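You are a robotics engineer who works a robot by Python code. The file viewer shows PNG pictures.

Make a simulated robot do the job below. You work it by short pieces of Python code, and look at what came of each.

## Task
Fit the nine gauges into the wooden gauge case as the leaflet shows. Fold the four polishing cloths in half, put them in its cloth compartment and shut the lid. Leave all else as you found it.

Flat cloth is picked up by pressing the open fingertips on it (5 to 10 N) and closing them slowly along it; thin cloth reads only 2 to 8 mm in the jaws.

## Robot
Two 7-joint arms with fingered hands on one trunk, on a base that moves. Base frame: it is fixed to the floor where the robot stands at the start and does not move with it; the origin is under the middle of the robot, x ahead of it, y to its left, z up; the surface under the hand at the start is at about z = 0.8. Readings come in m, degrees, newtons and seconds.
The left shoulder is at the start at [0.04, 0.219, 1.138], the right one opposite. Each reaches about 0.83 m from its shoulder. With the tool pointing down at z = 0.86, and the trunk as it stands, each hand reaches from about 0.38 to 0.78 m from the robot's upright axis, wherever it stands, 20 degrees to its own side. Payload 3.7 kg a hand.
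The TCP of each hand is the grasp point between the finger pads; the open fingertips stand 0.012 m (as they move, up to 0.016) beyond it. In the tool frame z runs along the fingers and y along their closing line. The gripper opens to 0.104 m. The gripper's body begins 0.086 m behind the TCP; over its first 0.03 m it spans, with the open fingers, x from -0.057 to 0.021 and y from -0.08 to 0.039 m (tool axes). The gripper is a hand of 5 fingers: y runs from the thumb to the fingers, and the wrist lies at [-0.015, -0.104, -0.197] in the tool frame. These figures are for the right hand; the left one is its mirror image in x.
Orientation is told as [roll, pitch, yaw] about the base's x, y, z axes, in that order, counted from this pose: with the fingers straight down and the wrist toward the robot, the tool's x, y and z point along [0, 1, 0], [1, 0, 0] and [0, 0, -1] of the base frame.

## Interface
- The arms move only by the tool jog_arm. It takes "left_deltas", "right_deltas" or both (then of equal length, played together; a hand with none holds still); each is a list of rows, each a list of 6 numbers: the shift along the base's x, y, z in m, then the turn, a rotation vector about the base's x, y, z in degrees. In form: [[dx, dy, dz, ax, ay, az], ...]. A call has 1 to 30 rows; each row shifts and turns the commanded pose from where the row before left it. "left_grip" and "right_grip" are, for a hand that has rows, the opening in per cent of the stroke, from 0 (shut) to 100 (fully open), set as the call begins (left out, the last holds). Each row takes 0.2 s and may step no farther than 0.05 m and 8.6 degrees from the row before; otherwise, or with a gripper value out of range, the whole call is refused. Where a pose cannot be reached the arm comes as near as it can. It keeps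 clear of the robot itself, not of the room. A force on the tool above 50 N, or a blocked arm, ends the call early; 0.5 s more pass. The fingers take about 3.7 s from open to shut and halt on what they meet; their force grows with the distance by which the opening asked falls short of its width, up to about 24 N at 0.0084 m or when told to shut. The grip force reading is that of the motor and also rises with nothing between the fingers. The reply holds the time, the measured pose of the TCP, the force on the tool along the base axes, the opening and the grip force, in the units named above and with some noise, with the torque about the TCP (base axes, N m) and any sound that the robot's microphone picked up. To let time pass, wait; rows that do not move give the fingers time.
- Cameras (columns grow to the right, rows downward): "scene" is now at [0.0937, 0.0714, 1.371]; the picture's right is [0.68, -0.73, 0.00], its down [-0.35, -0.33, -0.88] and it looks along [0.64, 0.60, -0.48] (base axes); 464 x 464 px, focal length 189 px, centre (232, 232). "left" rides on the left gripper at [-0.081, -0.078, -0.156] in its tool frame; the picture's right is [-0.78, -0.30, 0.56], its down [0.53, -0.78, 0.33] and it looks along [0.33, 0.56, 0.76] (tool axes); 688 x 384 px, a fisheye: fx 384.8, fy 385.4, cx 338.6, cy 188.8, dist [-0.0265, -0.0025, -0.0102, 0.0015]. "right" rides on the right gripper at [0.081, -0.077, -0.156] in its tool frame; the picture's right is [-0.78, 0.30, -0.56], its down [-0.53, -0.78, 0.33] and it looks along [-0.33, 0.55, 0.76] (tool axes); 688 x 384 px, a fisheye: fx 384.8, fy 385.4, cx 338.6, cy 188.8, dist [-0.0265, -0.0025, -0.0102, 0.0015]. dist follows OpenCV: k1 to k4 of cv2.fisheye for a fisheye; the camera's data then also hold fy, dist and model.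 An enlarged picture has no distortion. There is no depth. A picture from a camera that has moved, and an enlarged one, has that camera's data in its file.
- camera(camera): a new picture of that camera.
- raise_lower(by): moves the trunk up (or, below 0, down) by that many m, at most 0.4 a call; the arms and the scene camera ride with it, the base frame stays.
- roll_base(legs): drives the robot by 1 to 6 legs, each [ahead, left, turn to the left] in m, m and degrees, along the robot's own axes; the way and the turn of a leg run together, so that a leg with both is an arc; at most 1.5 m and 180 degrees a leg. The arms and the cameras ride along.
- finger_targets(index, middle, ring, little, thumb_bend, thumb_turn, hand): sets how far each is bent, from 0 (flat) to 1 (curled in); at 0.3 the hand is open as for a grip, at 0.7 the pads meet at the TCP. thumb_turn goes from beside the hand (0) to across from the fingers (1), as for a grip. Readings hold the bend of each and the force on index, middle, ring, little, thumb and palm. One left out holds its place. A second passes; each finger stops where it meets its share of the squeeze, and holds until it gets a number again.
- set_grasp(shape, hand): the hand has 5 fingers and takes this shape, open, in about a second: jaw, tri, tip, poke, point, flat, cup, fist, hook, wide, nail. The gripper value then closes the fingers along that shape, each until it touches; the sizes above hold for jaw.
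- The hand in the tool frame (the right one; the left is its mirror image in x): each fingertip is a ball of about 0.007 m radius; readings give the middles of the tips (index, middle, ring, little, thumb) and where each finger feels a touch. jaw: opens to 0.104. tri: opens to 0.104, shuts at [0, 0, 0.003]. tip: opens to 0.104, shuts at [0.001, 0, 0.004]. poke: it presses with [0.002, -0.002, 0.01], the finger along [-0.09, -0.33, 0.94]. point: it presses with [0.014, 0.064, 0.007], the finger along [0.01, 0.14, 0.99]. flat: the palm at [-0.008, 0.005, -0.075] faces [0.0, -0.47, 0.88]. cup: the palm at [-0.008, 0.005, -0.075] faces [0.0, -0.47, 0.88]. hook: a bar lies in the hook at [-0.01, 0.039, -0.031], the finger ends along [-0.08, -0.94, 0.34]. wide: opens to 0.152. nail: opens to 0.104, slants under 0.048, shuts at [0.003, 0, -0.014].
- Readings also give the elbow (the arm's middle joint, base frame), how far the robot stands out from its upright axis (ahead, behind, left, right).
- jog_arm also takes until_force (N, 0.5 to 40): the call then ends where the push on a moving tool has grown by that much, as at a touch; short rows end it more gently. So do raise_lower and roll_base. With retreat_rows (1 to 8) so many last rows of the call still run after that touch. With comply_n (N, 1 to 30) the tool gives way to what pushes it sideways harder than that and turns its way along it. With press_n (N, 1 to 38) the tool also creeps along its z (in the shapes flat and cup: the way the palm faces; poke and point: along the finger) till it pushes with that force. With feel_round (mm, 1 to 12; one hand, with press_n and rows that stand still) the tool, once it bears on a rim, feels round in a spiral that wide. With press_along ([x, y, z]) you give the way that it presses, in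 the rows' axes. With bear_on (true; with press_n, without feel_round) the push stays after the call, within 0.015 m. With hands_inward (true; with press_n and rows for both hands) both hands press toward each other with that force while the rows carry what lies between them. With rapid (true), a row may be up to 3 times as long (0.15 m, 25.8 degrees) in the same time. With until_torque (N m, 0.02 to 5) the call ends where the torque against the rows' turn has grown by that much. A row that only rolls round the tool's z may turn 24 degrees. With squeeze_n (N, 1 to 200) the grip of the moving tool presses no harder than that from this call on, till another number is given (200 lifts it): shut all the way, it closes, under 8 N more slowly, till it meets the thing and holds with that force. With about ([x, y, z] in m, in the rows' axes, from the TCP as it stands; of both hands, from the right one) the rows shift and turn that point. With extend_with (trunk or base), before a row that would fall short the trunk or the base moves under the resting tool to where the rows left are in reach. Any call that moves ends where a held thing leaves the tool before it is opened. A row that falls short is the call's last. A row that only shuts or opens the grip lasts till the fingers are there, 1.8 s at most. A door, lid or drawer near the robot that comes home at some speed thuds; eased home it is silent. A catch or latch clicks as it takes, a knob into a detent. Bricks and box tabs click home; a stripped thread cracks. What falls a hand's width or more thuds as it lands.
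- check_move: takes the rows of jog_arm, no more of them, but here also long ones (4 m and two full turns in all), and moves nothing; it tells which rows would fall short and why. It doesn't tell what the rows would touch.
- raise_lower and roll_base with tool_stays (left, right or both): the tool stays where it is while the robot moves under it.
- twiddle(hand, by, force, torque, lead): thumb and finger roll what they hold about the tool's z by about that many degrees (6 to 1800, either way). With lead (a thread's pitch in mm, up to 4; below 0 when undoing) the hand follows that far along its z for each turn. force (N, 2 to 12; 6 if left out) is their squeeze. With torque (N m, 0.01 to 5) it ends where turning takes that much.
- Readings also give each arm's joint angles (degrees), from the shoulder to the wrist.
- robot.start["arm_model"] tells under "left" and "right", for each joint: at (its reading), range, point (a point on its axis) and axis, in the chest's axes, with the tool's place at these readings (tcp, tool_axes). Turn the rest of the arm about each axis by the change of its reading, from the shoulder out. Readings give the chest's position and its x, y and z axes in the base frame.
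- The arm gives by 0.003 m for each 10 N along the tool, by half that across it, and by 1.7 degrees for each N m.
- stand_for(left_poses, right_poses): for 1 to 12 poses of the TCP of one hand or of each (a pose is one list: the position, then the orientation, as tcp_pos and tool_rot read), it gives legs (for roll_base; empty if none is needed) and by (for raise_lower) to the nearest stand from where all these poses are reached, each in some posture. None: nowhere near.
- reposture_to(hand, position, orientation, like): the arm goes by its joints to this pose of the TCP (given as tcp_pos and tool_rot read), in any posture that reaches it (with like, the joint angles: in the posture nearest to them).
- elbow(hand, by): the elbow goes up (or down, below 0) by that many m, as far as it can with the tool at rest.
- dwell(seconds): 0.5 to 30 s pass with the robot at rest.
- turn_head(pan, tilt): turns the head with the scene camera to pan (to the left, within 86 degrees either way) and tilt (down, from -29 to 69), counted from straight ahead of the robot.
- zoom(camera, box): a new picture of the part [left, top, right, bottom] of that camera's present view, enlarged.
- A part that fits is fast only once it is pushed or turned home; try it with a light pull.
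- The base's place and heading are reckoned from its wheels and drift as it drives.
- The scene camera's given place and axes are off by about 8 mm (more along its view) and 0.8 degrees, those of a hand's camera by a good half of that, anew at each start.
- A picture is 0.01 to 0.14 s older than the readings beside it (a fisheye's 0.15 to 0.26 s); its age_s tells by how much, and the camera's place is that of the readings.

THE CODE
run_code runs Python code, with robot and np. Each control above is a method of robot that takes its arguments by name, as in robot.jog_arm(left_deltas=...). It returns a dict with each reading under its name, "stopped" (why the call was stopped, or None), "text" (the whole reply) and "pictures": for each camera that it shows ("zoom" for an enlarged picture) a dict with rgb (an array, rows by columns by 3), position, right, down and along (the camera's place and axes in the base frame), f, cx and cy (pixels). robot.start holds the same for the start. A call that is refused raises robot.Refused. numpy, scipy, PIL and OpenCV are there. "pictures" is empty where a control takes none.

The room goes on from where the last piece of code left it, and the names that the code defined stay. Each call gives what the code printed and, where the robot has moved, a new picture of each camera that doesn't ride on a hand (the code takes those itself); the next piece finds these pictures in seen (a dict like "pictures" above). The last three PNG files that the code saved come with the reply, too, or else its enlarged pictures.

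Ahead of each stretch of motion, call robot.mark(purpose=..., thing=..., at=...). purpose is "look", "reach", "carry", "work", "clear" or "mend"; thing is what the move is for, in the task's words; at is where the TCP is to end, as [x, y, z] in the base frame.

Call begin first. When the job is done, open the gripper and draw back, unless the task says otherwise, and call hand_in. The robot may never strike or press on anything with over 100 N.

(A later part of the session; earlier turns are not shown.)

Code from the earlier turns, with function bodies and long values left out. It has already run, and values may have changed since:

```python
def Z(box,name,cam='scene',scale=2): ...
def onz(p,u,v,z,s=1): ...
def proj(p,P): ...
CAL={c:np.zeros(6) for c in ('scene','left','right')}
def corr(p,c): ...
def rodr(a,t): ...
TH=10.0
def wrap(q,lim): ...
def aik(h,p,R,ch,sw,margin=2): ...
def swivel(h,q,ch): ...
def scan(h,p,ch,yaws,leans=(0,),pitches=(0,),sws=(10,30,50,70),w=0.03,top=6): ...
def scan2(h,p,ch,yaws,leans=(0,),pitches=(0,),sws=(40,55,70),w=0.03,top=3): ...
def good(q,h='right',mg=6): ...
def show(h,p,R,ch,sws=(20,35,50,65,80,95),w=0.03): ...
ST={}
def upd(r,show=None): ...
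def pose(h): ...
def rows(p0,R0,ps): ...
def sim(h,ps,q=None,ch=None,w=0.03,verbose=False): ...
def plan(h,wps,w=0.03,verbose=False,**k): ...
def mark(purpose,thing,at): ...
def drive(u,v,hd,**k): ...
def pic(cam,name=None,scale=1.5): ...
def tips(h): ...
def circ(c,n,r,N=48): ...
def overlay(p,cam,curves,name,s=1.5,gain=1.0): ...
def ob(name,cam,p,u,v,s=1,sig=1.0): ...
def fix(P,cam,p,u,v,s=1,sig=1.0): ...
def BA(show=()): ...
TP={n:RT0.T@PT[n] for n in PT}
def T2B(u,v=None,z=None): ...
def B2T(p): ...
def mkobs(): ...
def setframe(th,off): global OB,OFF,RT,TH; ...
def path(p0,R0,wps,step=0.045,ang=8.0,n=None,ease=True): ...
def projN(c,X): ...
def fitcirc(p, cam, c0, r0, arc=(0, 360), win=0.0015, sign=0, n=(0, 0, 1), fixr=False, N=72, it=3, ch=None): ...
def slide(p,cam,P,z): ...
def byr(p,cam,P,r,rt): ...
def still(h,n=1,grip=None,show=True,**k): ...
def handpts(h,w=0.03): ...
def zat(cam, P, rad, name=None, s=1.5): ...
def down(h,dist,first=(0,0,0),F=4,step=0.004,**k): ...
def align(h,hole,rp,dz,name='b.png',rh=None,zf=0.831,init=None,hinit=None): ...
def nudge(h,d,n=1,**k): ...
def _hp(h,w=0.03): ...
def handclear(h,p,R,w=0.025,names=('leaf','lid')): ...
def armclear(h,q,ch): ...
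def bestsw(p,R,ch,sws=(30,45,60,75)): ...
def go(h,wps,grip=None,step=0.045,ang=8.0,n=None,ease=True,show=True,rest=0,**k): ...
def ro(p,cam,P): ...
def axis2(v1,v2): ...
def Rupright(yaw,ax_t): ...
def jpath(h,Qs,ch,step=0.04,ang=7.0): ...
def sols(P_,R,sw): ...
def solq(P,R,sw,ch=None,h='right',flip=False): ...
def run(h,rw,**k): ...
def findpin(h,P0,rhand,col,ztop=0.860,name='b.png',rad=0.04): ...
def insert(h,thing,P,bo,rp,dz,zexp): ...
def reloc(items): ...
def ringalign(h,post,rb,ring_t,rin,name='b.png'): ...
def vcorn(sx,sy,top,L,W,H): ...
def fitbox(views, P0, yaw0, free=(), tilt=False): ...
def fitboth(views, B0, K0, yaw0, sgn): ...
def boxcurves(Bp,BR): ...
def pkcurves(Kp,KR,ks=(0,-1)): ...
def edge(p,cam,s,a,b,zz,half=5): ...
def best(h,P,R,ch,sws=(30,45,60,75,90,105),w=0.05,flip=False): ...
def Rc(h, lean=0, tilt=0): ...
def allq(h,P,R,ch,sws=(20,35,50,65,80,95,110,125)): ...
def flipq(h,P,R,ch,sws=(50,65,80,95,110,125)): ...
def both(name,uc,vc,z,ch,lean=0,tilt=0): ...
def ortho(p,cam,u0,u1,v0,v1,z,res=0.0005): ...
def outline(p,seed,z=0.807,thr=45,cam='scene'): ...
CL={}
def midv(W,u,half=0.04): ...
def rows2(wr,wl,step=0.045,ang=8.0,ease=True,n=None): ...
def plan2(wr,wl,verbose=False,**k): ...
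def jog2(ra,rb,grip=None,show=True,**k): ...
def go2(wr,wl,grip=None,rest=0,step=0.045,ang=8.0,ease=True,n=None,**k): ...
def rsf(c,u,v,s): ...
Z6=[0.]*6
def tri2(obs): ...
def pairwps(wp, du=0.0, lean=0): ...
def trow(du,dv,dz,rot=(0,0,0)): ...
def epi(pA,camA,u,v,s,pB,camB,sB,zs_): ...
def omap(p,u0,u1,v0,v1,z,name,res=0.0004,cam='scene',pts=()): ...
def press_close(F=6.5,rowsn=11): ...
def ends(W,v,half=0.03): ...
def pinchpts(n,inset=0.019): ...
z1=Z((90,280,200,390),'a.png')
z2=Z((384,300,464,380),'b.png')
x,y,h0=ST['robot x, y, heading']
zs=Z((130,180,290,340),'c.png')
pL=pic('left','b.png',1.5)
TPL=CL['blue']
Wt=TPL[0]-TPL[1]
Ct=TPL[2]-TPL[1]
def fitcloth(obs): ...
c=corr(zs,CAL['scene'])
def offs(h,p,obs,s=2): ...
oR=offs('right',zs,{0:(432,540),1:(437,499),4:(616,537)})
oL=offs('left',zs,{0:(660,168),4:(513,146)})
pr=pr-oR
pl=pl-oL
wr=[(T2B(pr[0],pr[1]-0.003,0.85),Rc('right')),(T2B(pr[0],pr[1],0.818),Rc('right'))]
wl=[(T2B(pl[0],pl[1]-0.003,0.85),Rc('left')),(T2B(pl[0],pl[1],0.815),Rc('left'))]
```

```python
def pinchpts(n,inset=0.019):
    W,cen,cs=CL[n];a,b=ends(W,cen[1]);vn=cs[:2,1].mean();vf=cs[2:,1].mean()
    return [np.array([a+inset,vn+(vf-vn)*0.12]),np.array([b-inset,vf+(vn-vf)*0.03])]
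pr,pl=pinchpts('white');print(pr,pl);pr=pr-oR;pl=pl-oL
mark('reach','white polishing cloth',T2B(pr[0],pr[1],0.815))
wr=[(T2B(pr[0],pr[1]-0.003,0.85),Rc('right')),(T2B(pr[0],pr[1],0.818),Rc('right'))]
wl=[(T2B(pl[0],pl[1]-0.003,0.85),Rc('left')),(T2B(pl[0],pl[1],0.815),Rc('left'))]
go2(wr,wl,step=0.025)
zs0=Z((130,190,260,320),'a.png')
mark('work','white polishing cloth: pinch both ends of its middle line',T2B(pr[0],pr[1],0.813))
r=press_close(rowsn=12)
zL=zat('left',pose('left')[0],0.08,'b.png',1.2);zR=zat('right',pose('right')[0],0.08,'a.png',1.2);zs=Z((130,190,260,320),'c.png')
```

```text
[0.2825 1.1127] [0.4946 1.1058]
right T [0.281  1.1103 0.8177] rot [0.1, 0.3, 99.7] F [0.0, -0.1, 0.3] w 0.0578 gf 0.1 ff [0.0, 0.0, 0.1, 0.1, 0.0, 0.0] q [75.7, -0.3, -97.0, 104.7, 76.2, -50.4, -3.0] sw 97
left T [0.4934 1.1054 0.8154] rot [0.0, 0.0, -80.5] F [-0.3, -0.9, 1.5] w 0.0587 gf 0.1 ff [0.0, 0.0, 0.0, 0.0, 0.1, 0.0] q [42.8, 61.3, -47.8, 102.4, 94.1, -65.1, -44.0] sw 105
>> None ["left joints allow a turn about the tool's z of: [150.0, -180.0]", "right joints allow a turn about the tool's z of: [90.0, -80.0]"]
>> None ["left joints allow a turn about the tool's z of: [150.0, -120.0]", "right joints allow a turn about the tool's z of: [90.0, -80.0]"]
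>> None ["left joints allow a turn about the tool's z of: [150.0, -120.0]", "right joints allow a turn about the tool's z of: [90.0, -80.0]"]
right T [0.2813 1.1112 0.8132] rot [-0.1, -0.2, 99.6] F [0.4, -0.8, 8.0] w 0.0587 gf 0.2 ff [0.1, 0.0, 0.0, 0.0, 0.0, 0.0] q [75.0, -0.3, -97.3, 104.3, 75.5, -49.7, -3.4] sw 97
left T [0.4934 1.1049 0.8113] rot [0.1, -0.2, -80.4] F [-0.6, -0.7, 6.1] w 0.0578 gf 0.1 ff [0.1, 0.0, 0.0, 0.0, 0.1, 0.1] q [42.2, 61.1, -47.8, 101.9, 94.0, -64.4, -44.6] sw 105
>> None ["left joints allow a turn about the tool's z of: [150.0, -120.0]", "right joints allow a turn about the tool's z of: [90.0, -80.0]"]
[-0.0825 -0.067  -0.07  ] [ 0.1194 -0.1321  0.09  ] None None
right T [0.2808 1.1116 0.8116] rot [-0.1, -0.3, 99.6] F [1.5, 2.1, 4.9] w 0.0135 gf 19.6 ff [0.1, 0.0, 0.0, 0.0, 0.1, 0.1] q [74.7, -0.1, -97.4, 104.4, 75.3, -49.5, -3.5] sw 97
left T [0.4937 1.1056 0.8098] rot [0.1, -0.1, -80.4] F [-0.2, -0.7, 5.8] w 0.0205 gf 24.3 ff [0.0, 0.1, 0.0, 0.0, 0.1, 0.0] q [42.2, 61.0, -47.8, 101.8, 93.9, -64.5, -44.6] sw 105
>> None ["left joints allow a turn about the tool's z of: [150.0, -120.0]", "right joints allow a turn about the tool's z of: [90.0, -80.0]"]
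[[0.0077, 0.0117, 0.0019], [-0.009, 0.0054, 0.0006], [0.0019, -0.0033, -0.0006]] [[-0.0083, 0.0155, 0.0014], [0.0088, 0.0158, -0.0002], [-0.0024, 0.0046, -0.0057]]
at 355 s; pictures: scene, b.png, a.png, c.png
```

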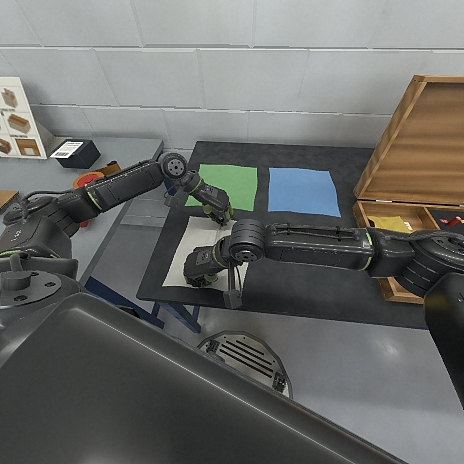

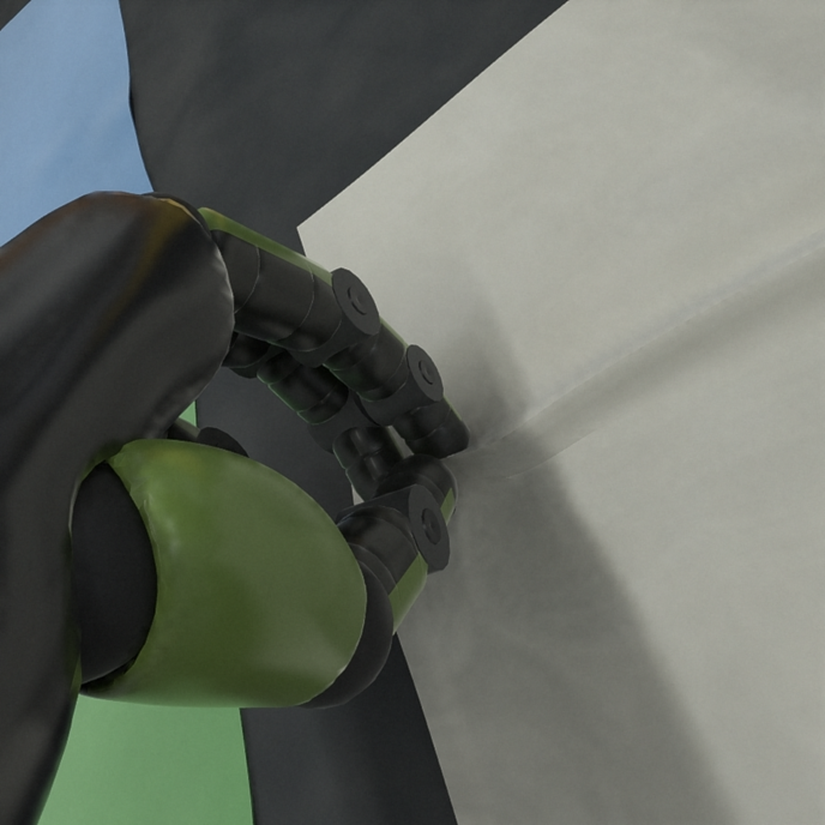

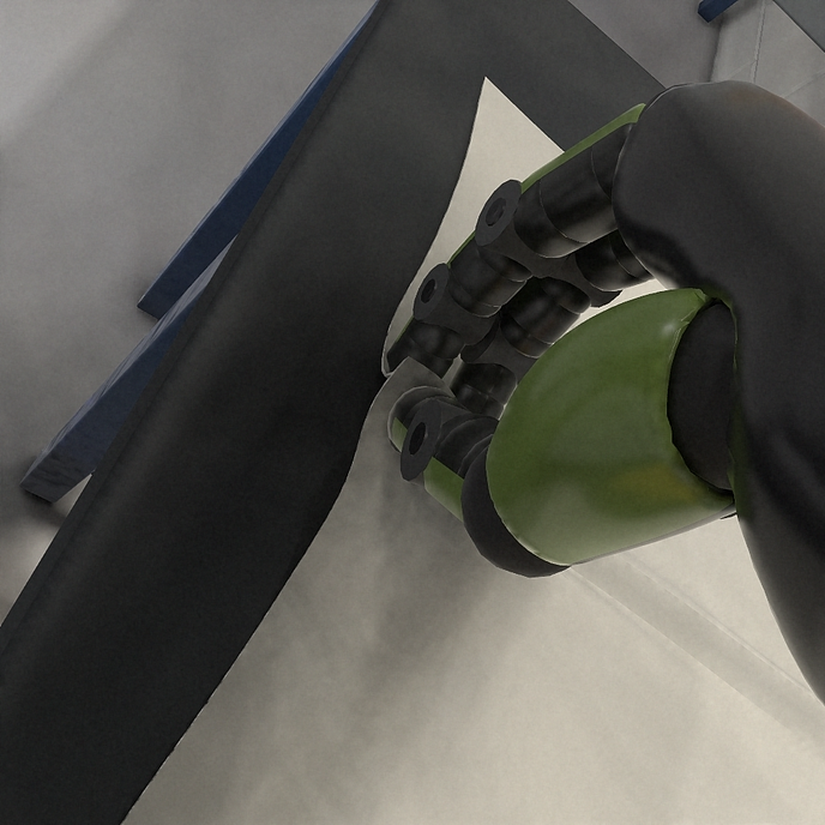

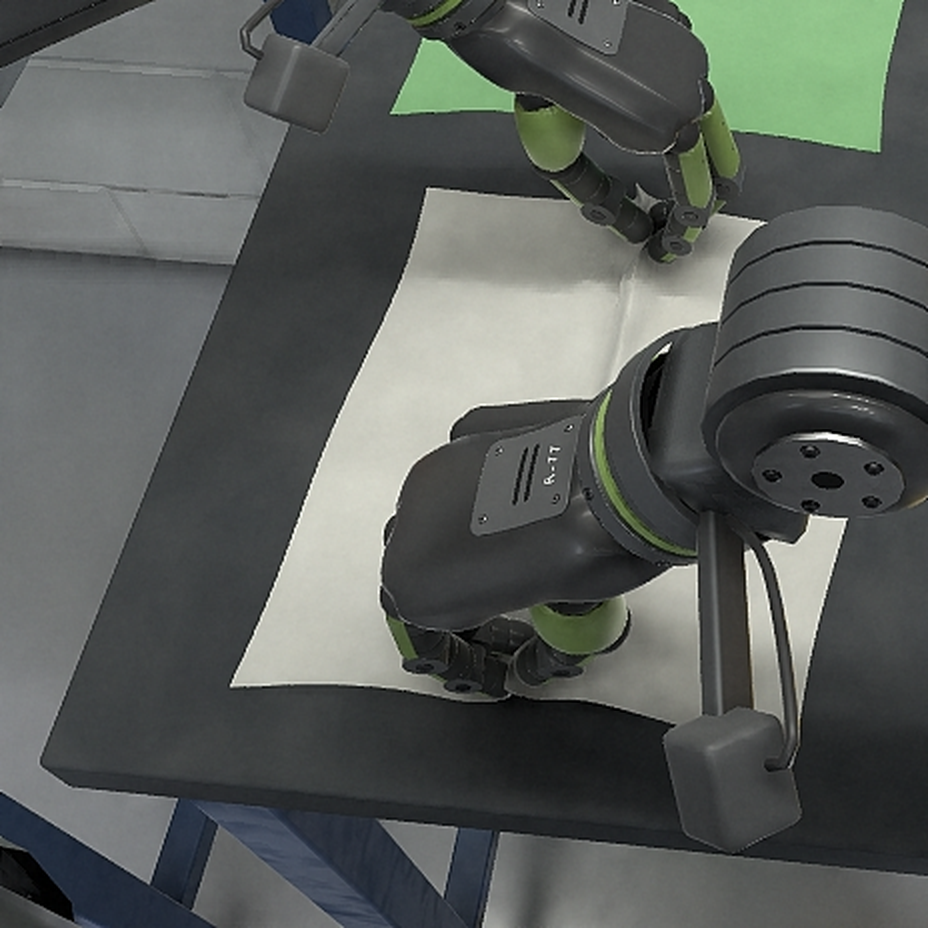

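```python
c=corr(zs,CAL['scene']);print('NL',B2T(onz(c,231,686,.807,2))[:2]-CL['white'][2][1],'FL',B2T(onz(c,427,188,.807,2))[:2]-CL['white'][2][2],'R edge',B2T(onz(c,803,715,.807,2)),CL['white'][2][0])
c=corr(zL,CAL['left']);print('FR',B2T(onz(c,297,227,.807,1.2))[:2]-CL['white'][2][3], 'same cam before',rsf(corr(pL,CAL['left']),540,328,1.5)[:2]-CL['white'][2][3])
Pr_,Rr_=pose('right')
mark('work','white polishing cloth: lift by its middle line so that it folds in half',Pr_+[0.035,0,0.165])
dz=[0.005,0.01,0.016,0.022,0.026,0.028,0.025,0.02,0.013]
ra=[trow(x*0.22,0,x) for x in dz]+[Z6]
r=jog2(ra,ra,grip=0)
pR=pic('right','a.png',1.5);pL=pic('left','b.png',1.5);zs=Z((110,150,260,300),'c.png')
```

```text
NL [ 0.0024 -0.0121] FL [ 0.002 -0.023] R edge [0.2712 1.0086 0.807 ] [0.2552 0.9901]
FR [-0.0006  0.0222] same cam before [0.0024 0.0075]
right T [0.319  1.1103 0.9745] rot [-0.1, 0.0, 99.8] F [4.6, 0.8, -0.3] w 0.0013 gf 20.0 ff [0.0, 0.0, 0.0, 0.1, 0.0, 0.0] q [93.1, -1.8, -82.4, 99.1, 99.2, -60.1, -8.5] sw 93
left T [0.5289 1.1055 0.9733] rot [-0.1, 0.0, -80.3] F [-5.3, -1.7, 1.3] w 0.0063 gf 24.6 ff [0.0, 0.0, 0.0, 0.0, 0.0, 0.1] q [64.3, 56.7, -42.8, 95.7, 100.6, -86.5, -36.3] sw 118
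>> None ["left joints allow a turn about the tool's z of: [130.0, -200.0]", "right joints allow a turn about the tool's z of: [100.0, -70.0]"]
at 358 s; pictures: scene, a.png, b.png, c.png
```

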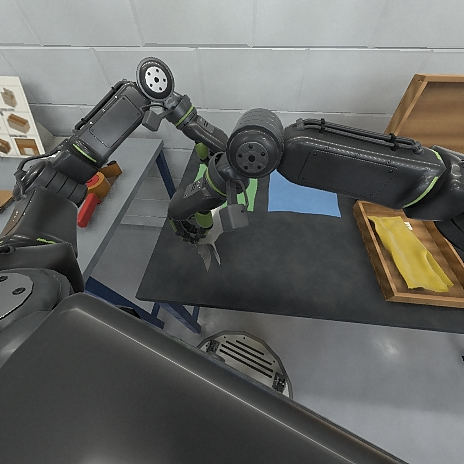

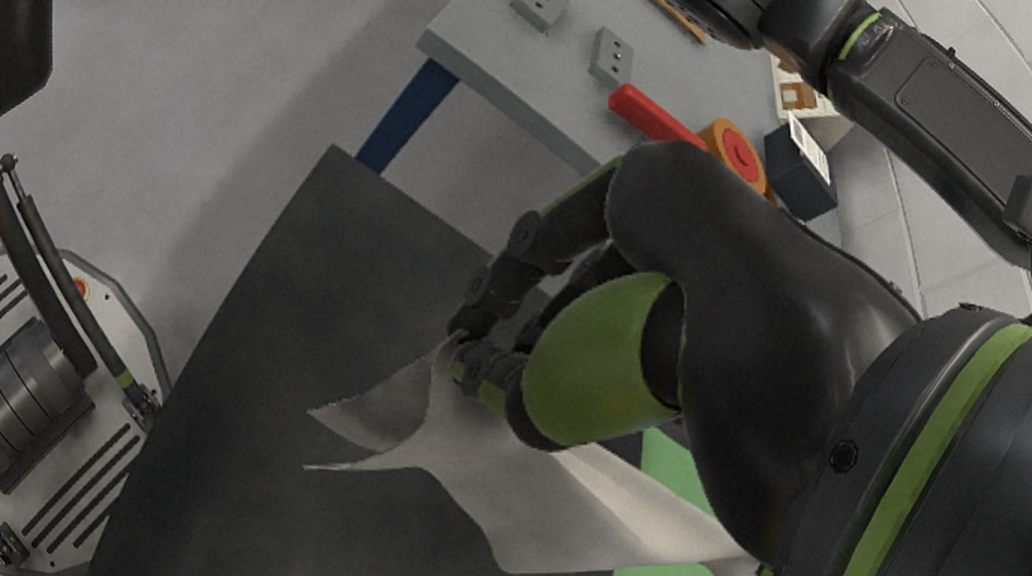

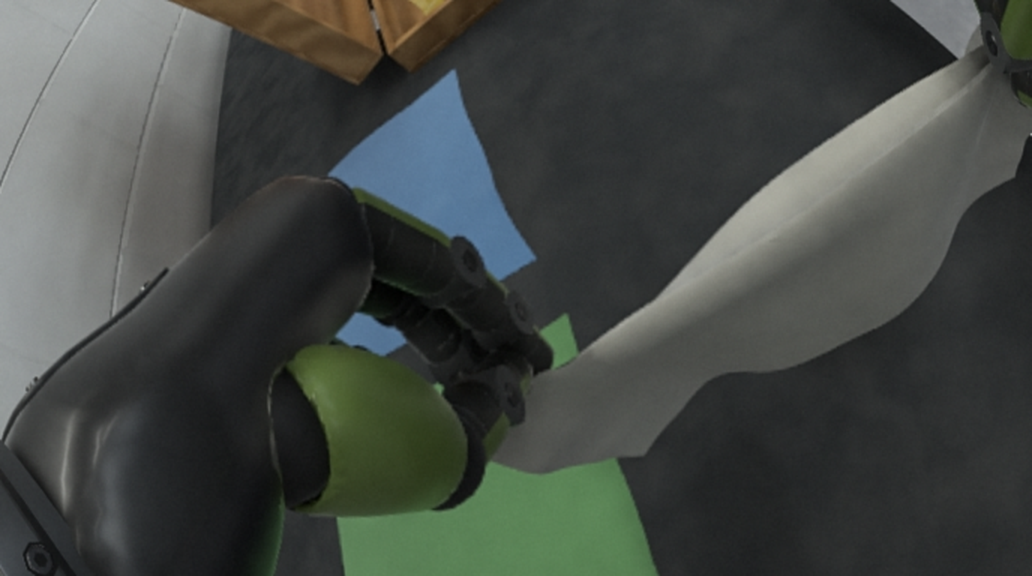

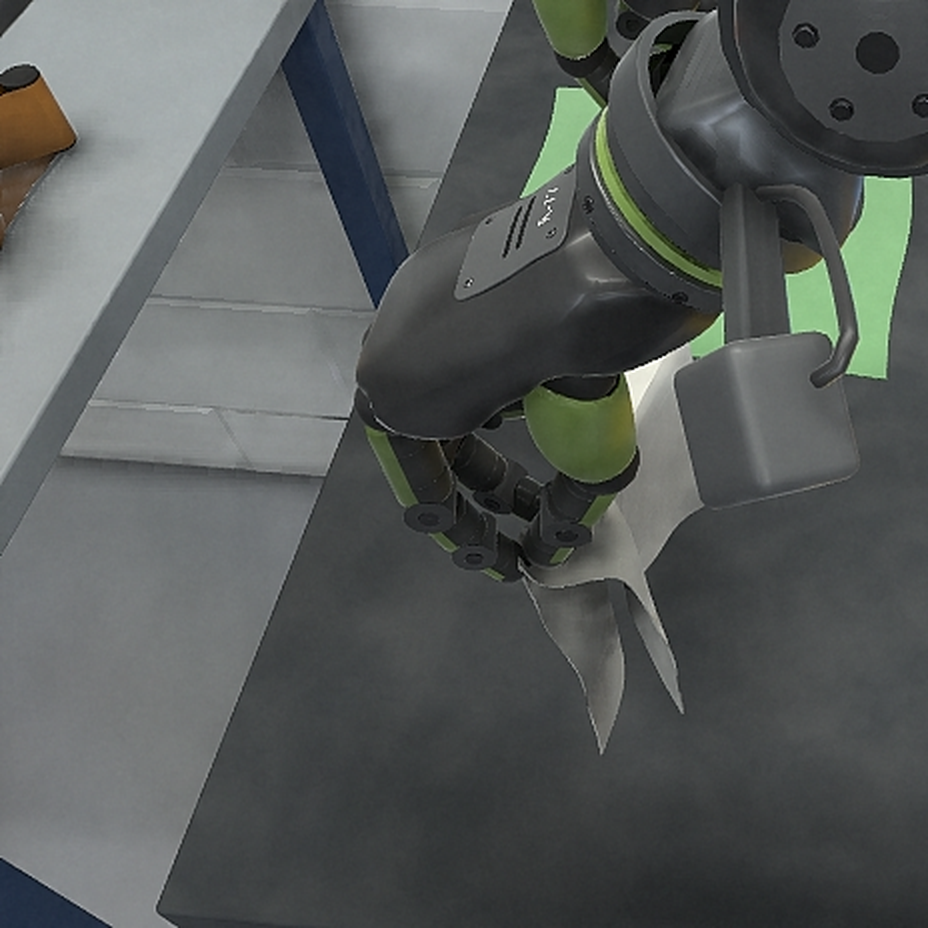

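```python
print('L corner',tri2([(zs,'scene',602,754,2),(pR,'right',306,411,1.5)]),'R corner',tri2([(zs,'scene',683,714,2),(pR,'right',303,467,1.5)]),'bulge',tri2([(zs,'scene',700,505,2),(pR,'right',495,565,1.5)]))
zy=Z((355,200,464,309),'a.png');omap(zy,0.28,0.6,0.43,0.66,0.819,'b.png',0.00036)
```

```text
L corner (array([0.2941, 1.0998, 0.8547]), np.float64(3.7)) R corner (array([0.2943, 1.0643, 0.9003]), np.float64(1.4)) bulge (array([0.5212, 1.0929, 0.7116]), np.float64(6.6))
at 358 s; pictures: a.png, b.png
```

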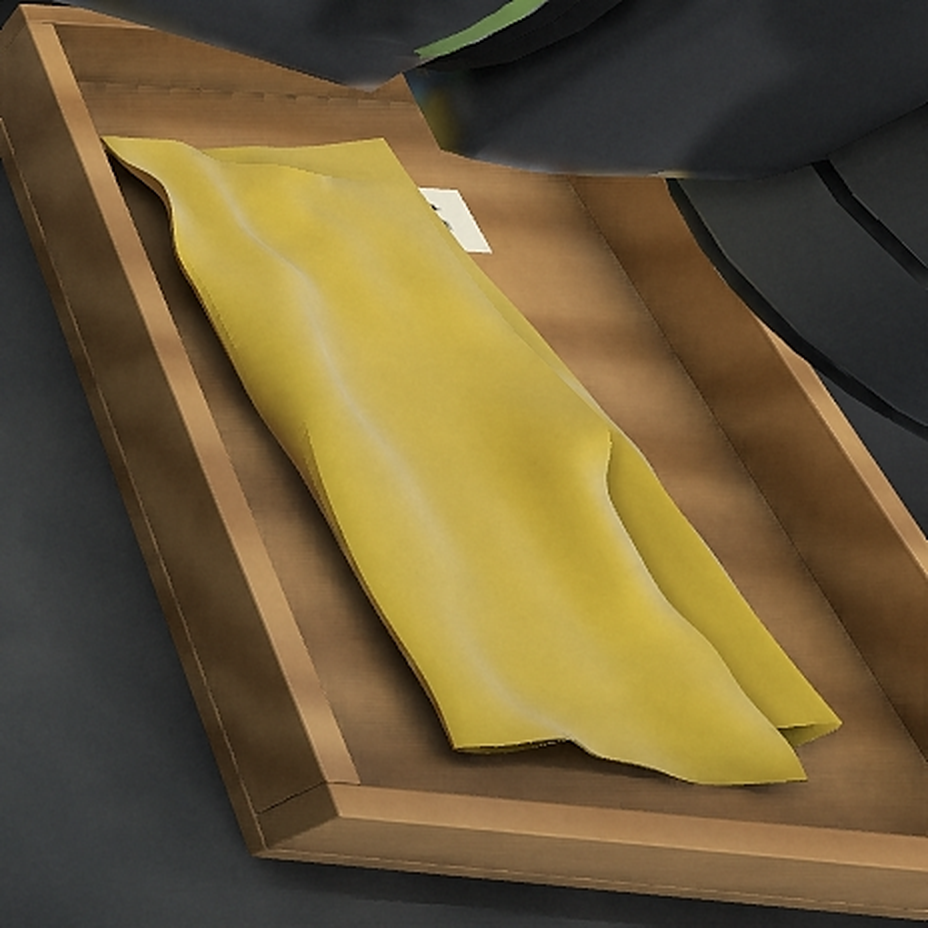

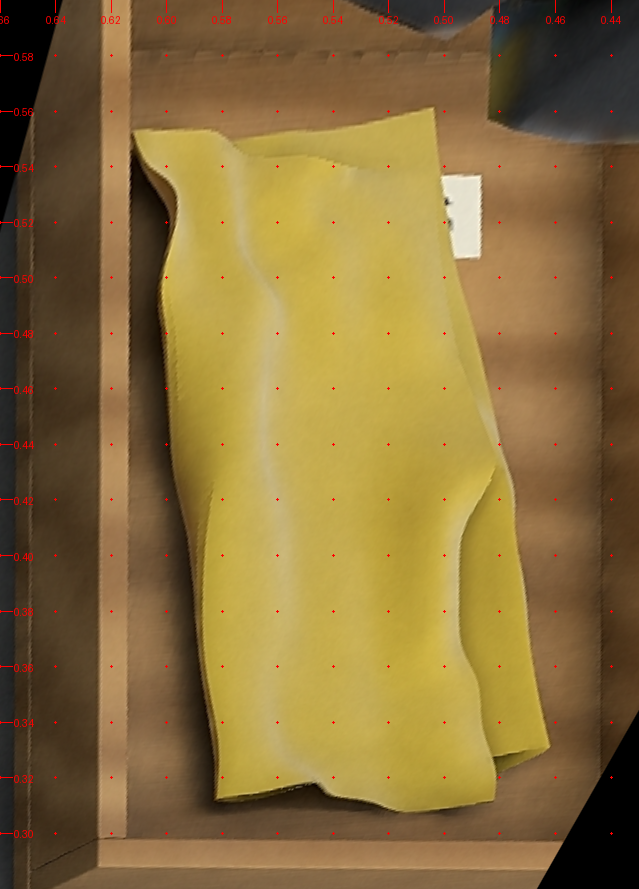

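```python
mark('carry','white polishing cloth into the cloth compartment',T2B(0.326,0.49,0.856))
x,y,h0=ST['robot x, y, heading'];drive(0.005,0.68,h0-TH)
za=Z((250,170,420,340),'a.png')
for n in ('postB','postS','caseFL','divF','caseBL'):
    print(n,((proj(corr(za,CAL['scene']),T2B(TP[n]))+.5)*2-.5).round(0))
```

```text
base [0.0011 0.6746] -19.240026811802878 t 360.6
postB [800. 477.]
postS [549. 461.]
caseFL [ 15. 628.]
divF [492. 651.]
caseBL [ 37. 140.]
at 362 s; pictures: scene, a.png
```

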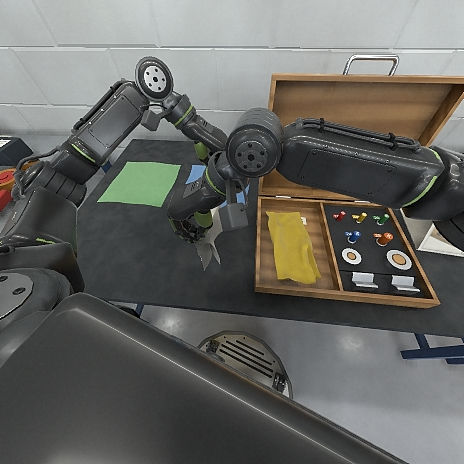

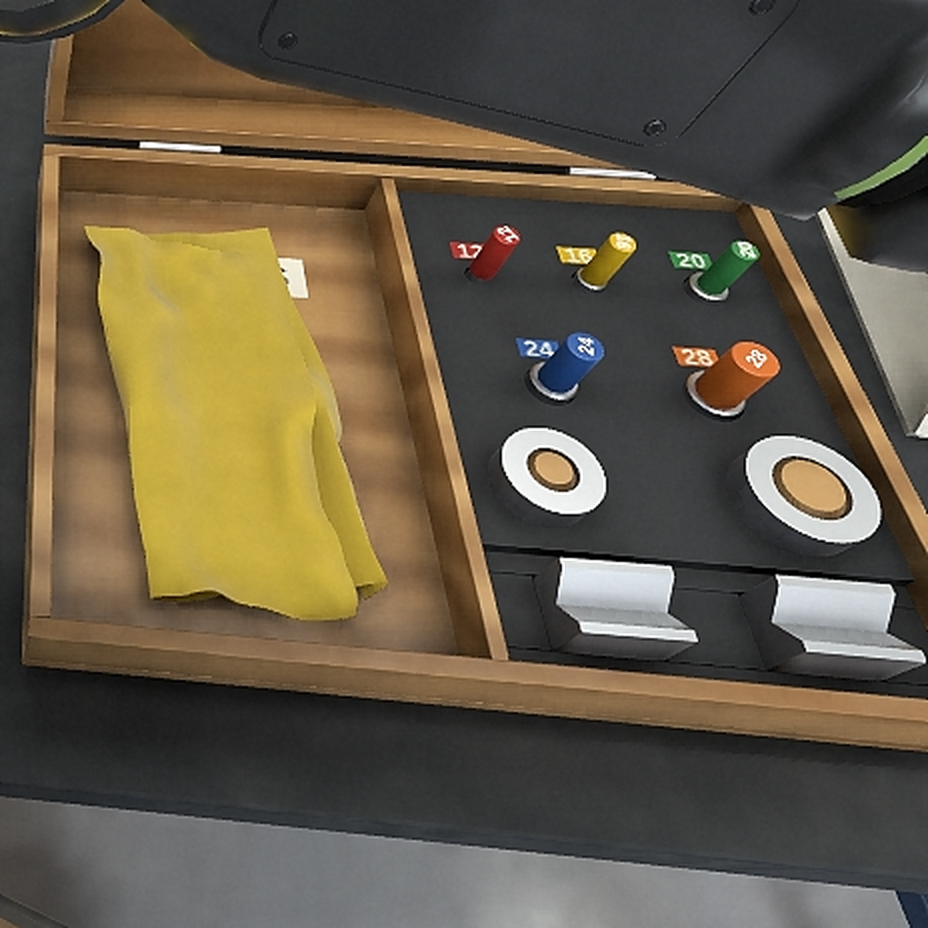

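```python
reloc([('postB','scene',za,811,485,2),('postS','scene',za,552,467,2),('caseFL','scene',za,28,636,2),('divF','scene',za,499,658,2),('caseBL','scene',za,46,144,2)])
def pairwps(wp,du=0.0,lean=0,dv=None):
    a=B2T(pose('right')[0]);b=B2T(pose('left')[0]);o=(b-a)/2;o[0]+=du/2
    if dv is not None: o[1]=dv/2
    return [(T2B(np.array(w[:3])-o),Rc('right',lean,w[3])) for w in wp],[(T2B(np.array(w[:3])+o),Rc('left',lean,w[3])) for w in wp]
print(B2T(pose('right')[0]),B2T(pose('left')[0]),ST['left_fingertips'],ST['right_fingertips'])
wp=[(0.428,0.70,0.935,2),(0.428,0.62,0.922,6),(0.428,0.555,0.905,10),(0.428,0.51,0.875,15),(0.428,0.49,0.858,18)]
wr,wl=pairwps(wp,-0.003,5,0.008);plan2(wr,wl,step=0.025,verbose=False)
```

```text
frame [9.5576 0.0202 0.0179] was 9.740026811802878 [0.0243 0.0212] res mm [0.4 2.8 2.7 1.3 1.3]
base [0.0035 0.6773] -19.057647505481555
[0.3242 0.7805 0.9744] [0.5344 0.776  0.9738] [[-0.0092, 0.0149, 0.0055], [0.0096, 0.0045, -0.0005], [0.0251, -0.0047, -0.0651], [0.0381, -0.0061, -0.07], [-0.0029, 0.0102, -0.0039]] [[0.0082, 0.0093, 0.0042], [-0.0131, 0.0006, 0.0017], [-0.0254, -0.0036, -0.0662], [-0.0368, -0.0059, -0.0707], [0.0032, -0.0025, 0.0007]]
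sim worst (np.float64(0.164), 'table/arm', 13) err 0.0 end q [ 64.  53. -76. 109. 122. -57. -72.] sw 98 rows 14
sim worst (np.float64(0.022), 'lid/hand', 13) err 0.0 end q [ 74.   7. -68.  63.  69. -81. -23.] sw 116 rows 14
every row is in reach
left fingertips at the last pose, as now bent (base frame): [[0.457, 0.577, 0.848], [0.473, 0.587, 0.858], [0.484, 0.578, 0.923], [0.496, 0.579, 0.929], [0.461, 0.579, 0.858]]
right fingertips at the last pose, as now bent (base frame): [[0.25, 0.557, 0.857], [0.273, 0.552, 0.858], [0.283, 0.527, 0.922], [0.295, 0.525, 0.926], [0.257, 0.546, 0.857]]
at 363 s; pictures: scene
```

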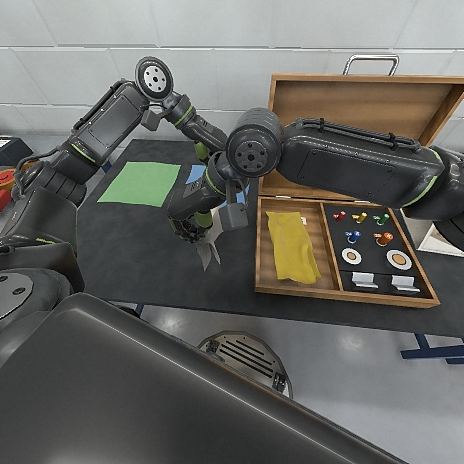

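```python
go2(wr,wl,step=0.022,rest=1)
zs=Z((245,180,365,300),'c.png');pR=pic('right','a.png',1.5);pL=pic('left','b.png',1.5)
```

```text
right T [0.3242 0.4814 0.8591] rot [-5.0, -18.5, 99.7] F [3.9, 0.6, 0.2] w 0.001 gf 20.3 ff [0.0, 0.0, 0.0, 0.0, 0.1, 0.1] q [63.0, 53.2, -74.9, 108.6, 121.8, -57.2, -72.1] sw 98
left T [0.5301 0.4889 0.8583] rot [4.9, 18.3, -80.7] F [-3.5, -1.3, 1.2] w 0.0 gf 24.5 ff [0.0, 0.0, 0.0, 0.0, 0.0, 0.0] q [73.4, 6.3, -66.3, 62.7, 68.0, -81.7, -23.3] sw 117
>> None ["left joints allow a turn about the tool's z of: [30.0, -130.0]", "right joints allow a turn about the tool's z of: [40.0, -140.0]"]
at 367 s; pictures: scene, c.png, a.png, b.png
```

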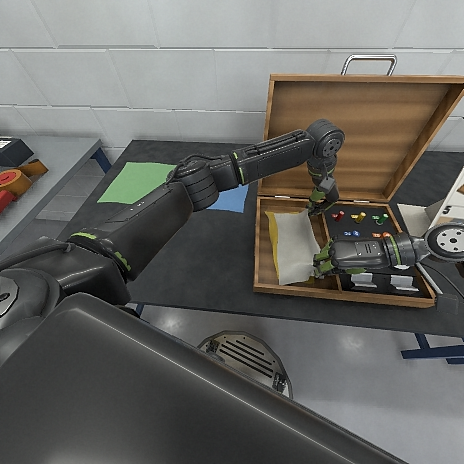

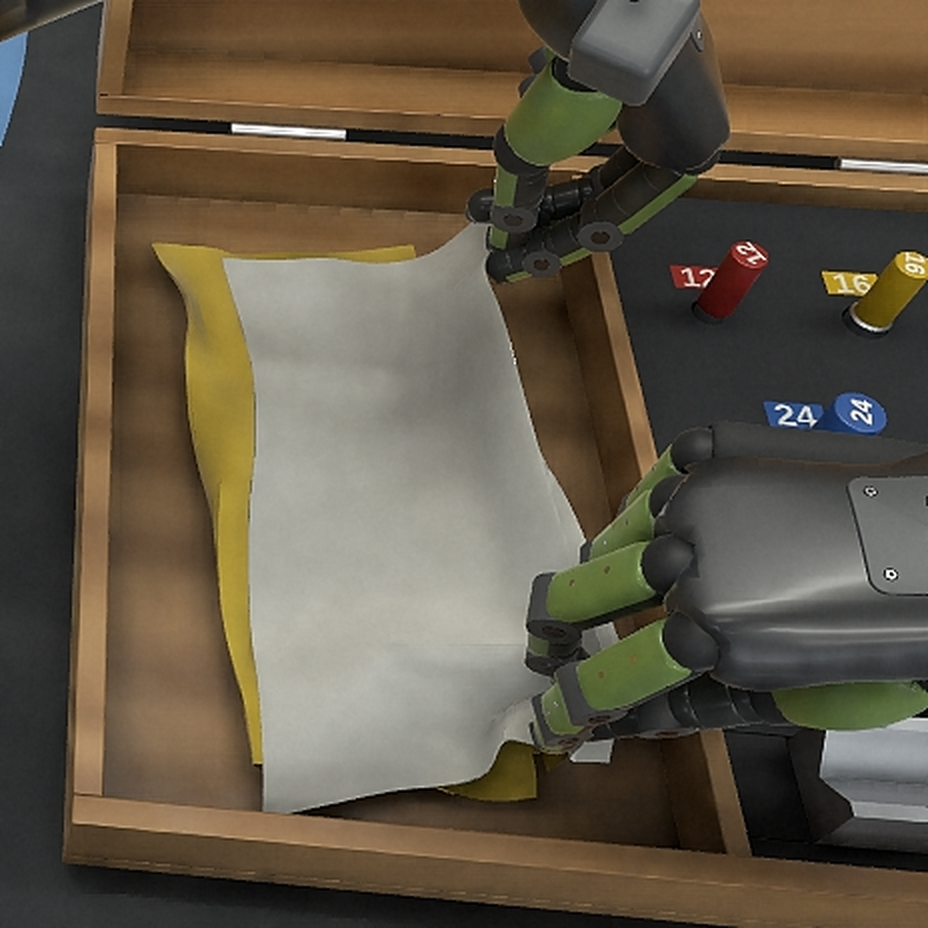

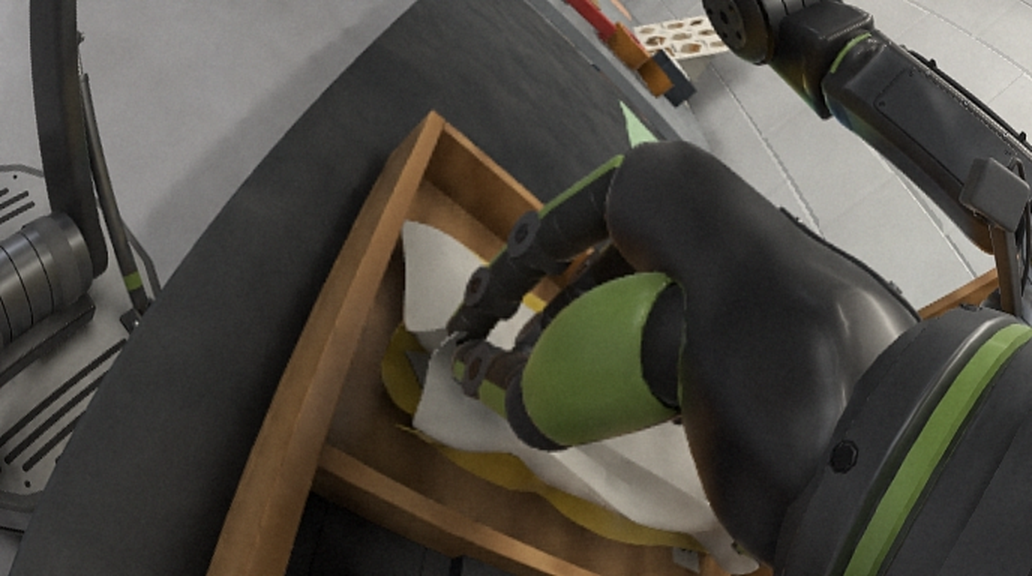

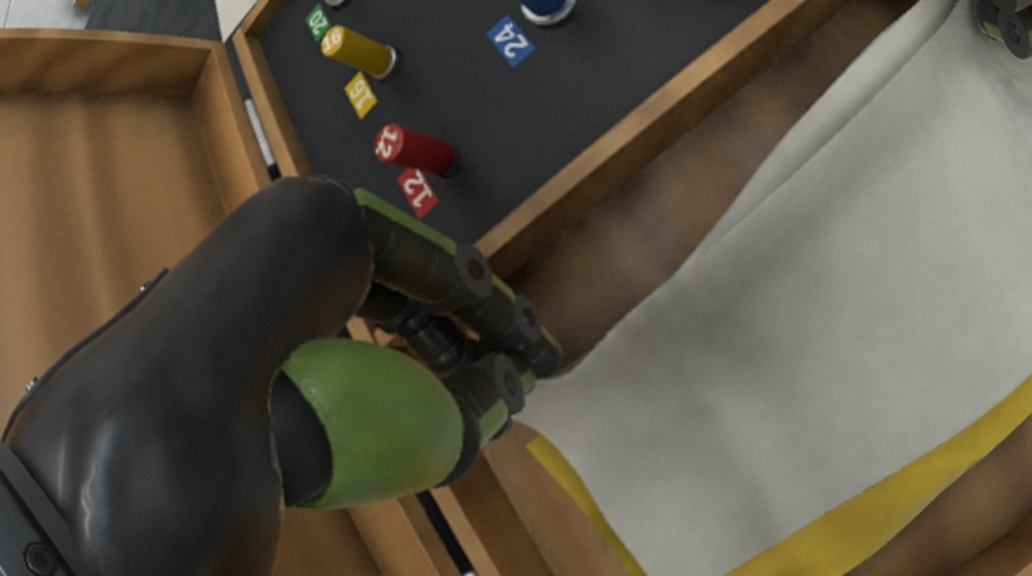

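```python
import inspect
print(pose('r') if False else '')
ps=pic('scene','s.png',2)
pr=pic('right','r.png',2)
pl=pic('left','l.png',2)
```

```text
at 367 s; pictures: s.png, r.png, l.png
```

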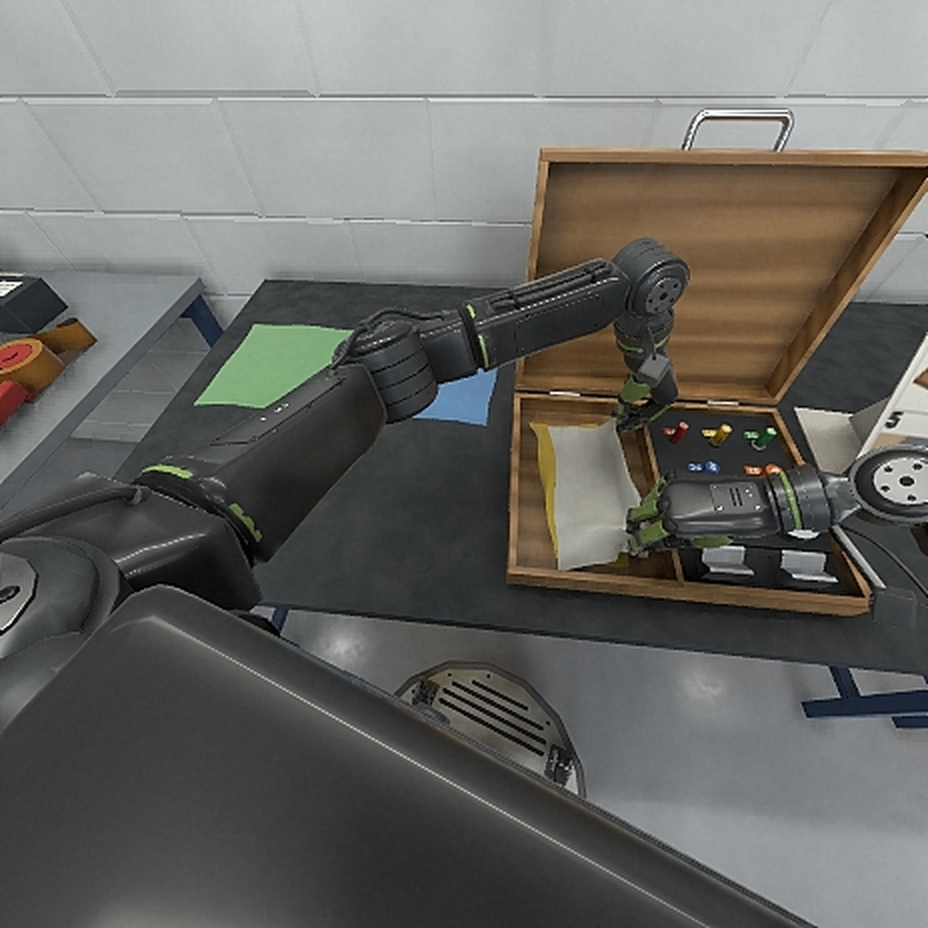

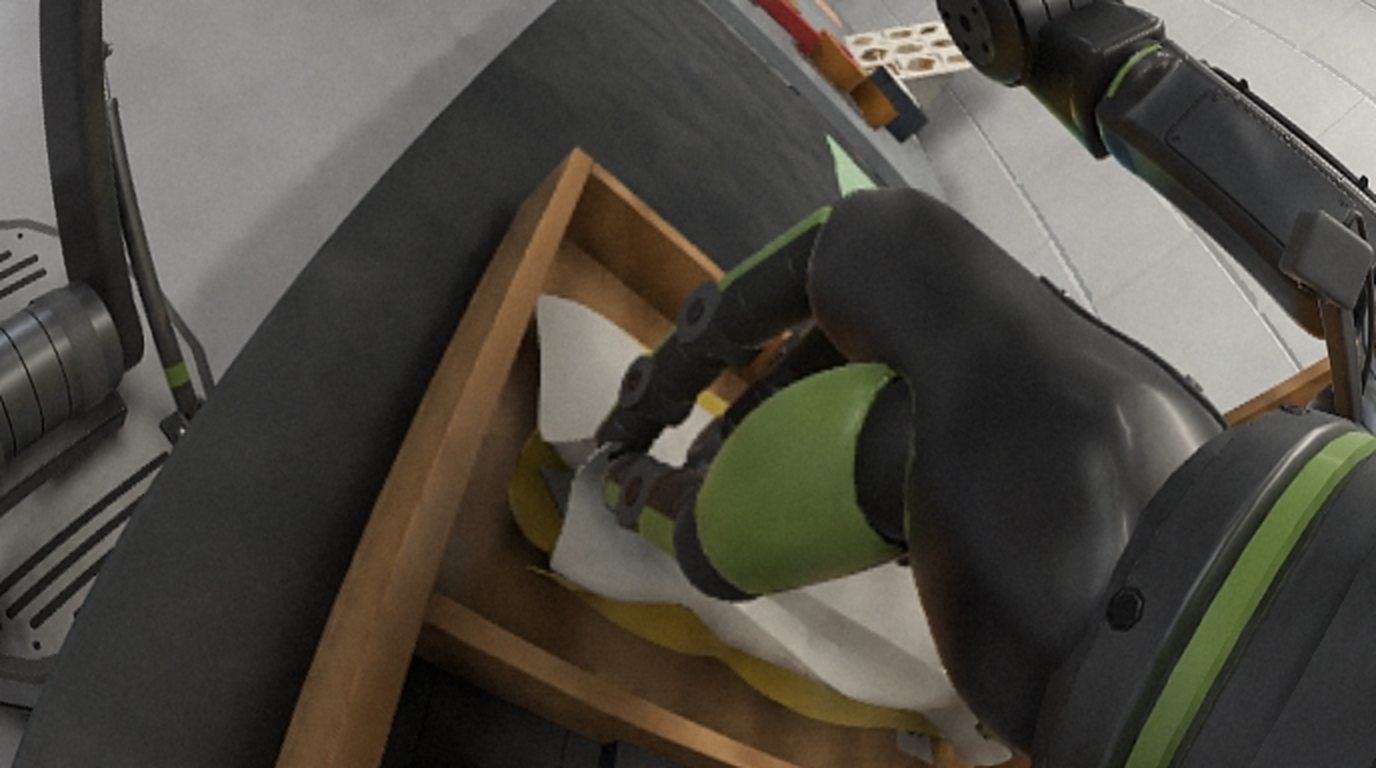

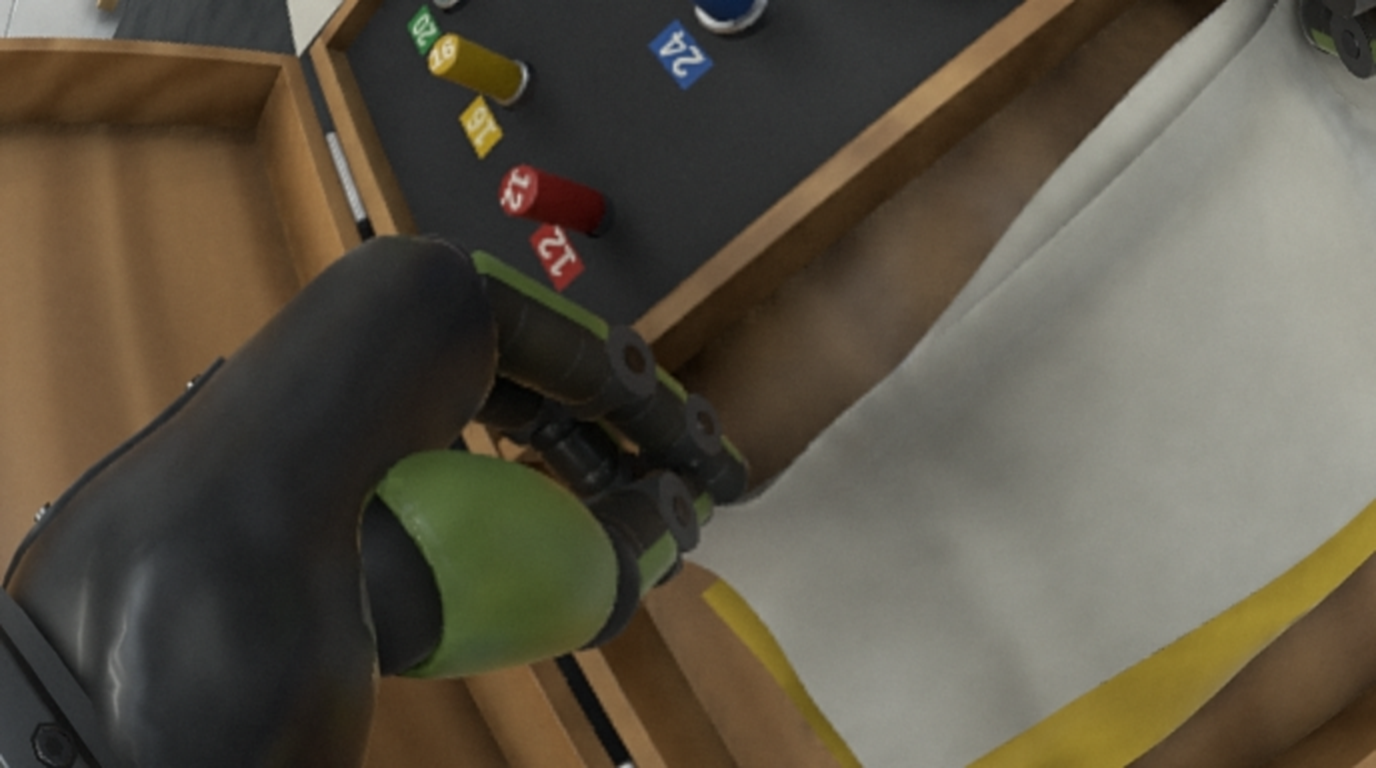

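```python
p1=Z((225,130,405,310),'a.png','right',2)
p2=Z((250,195,350,295),'b.png','scene',2)
p3=Z((470,0,680,210),'c.png','left',2)
print(B2T(pose('right')[0]),B2T(pose('left')[0]))
```

```text
[0.3242 0.4814 0.8591] [0.5301 0.4889 0.8583]
at 367 s; pictures: a.png, b.png, c.png
```

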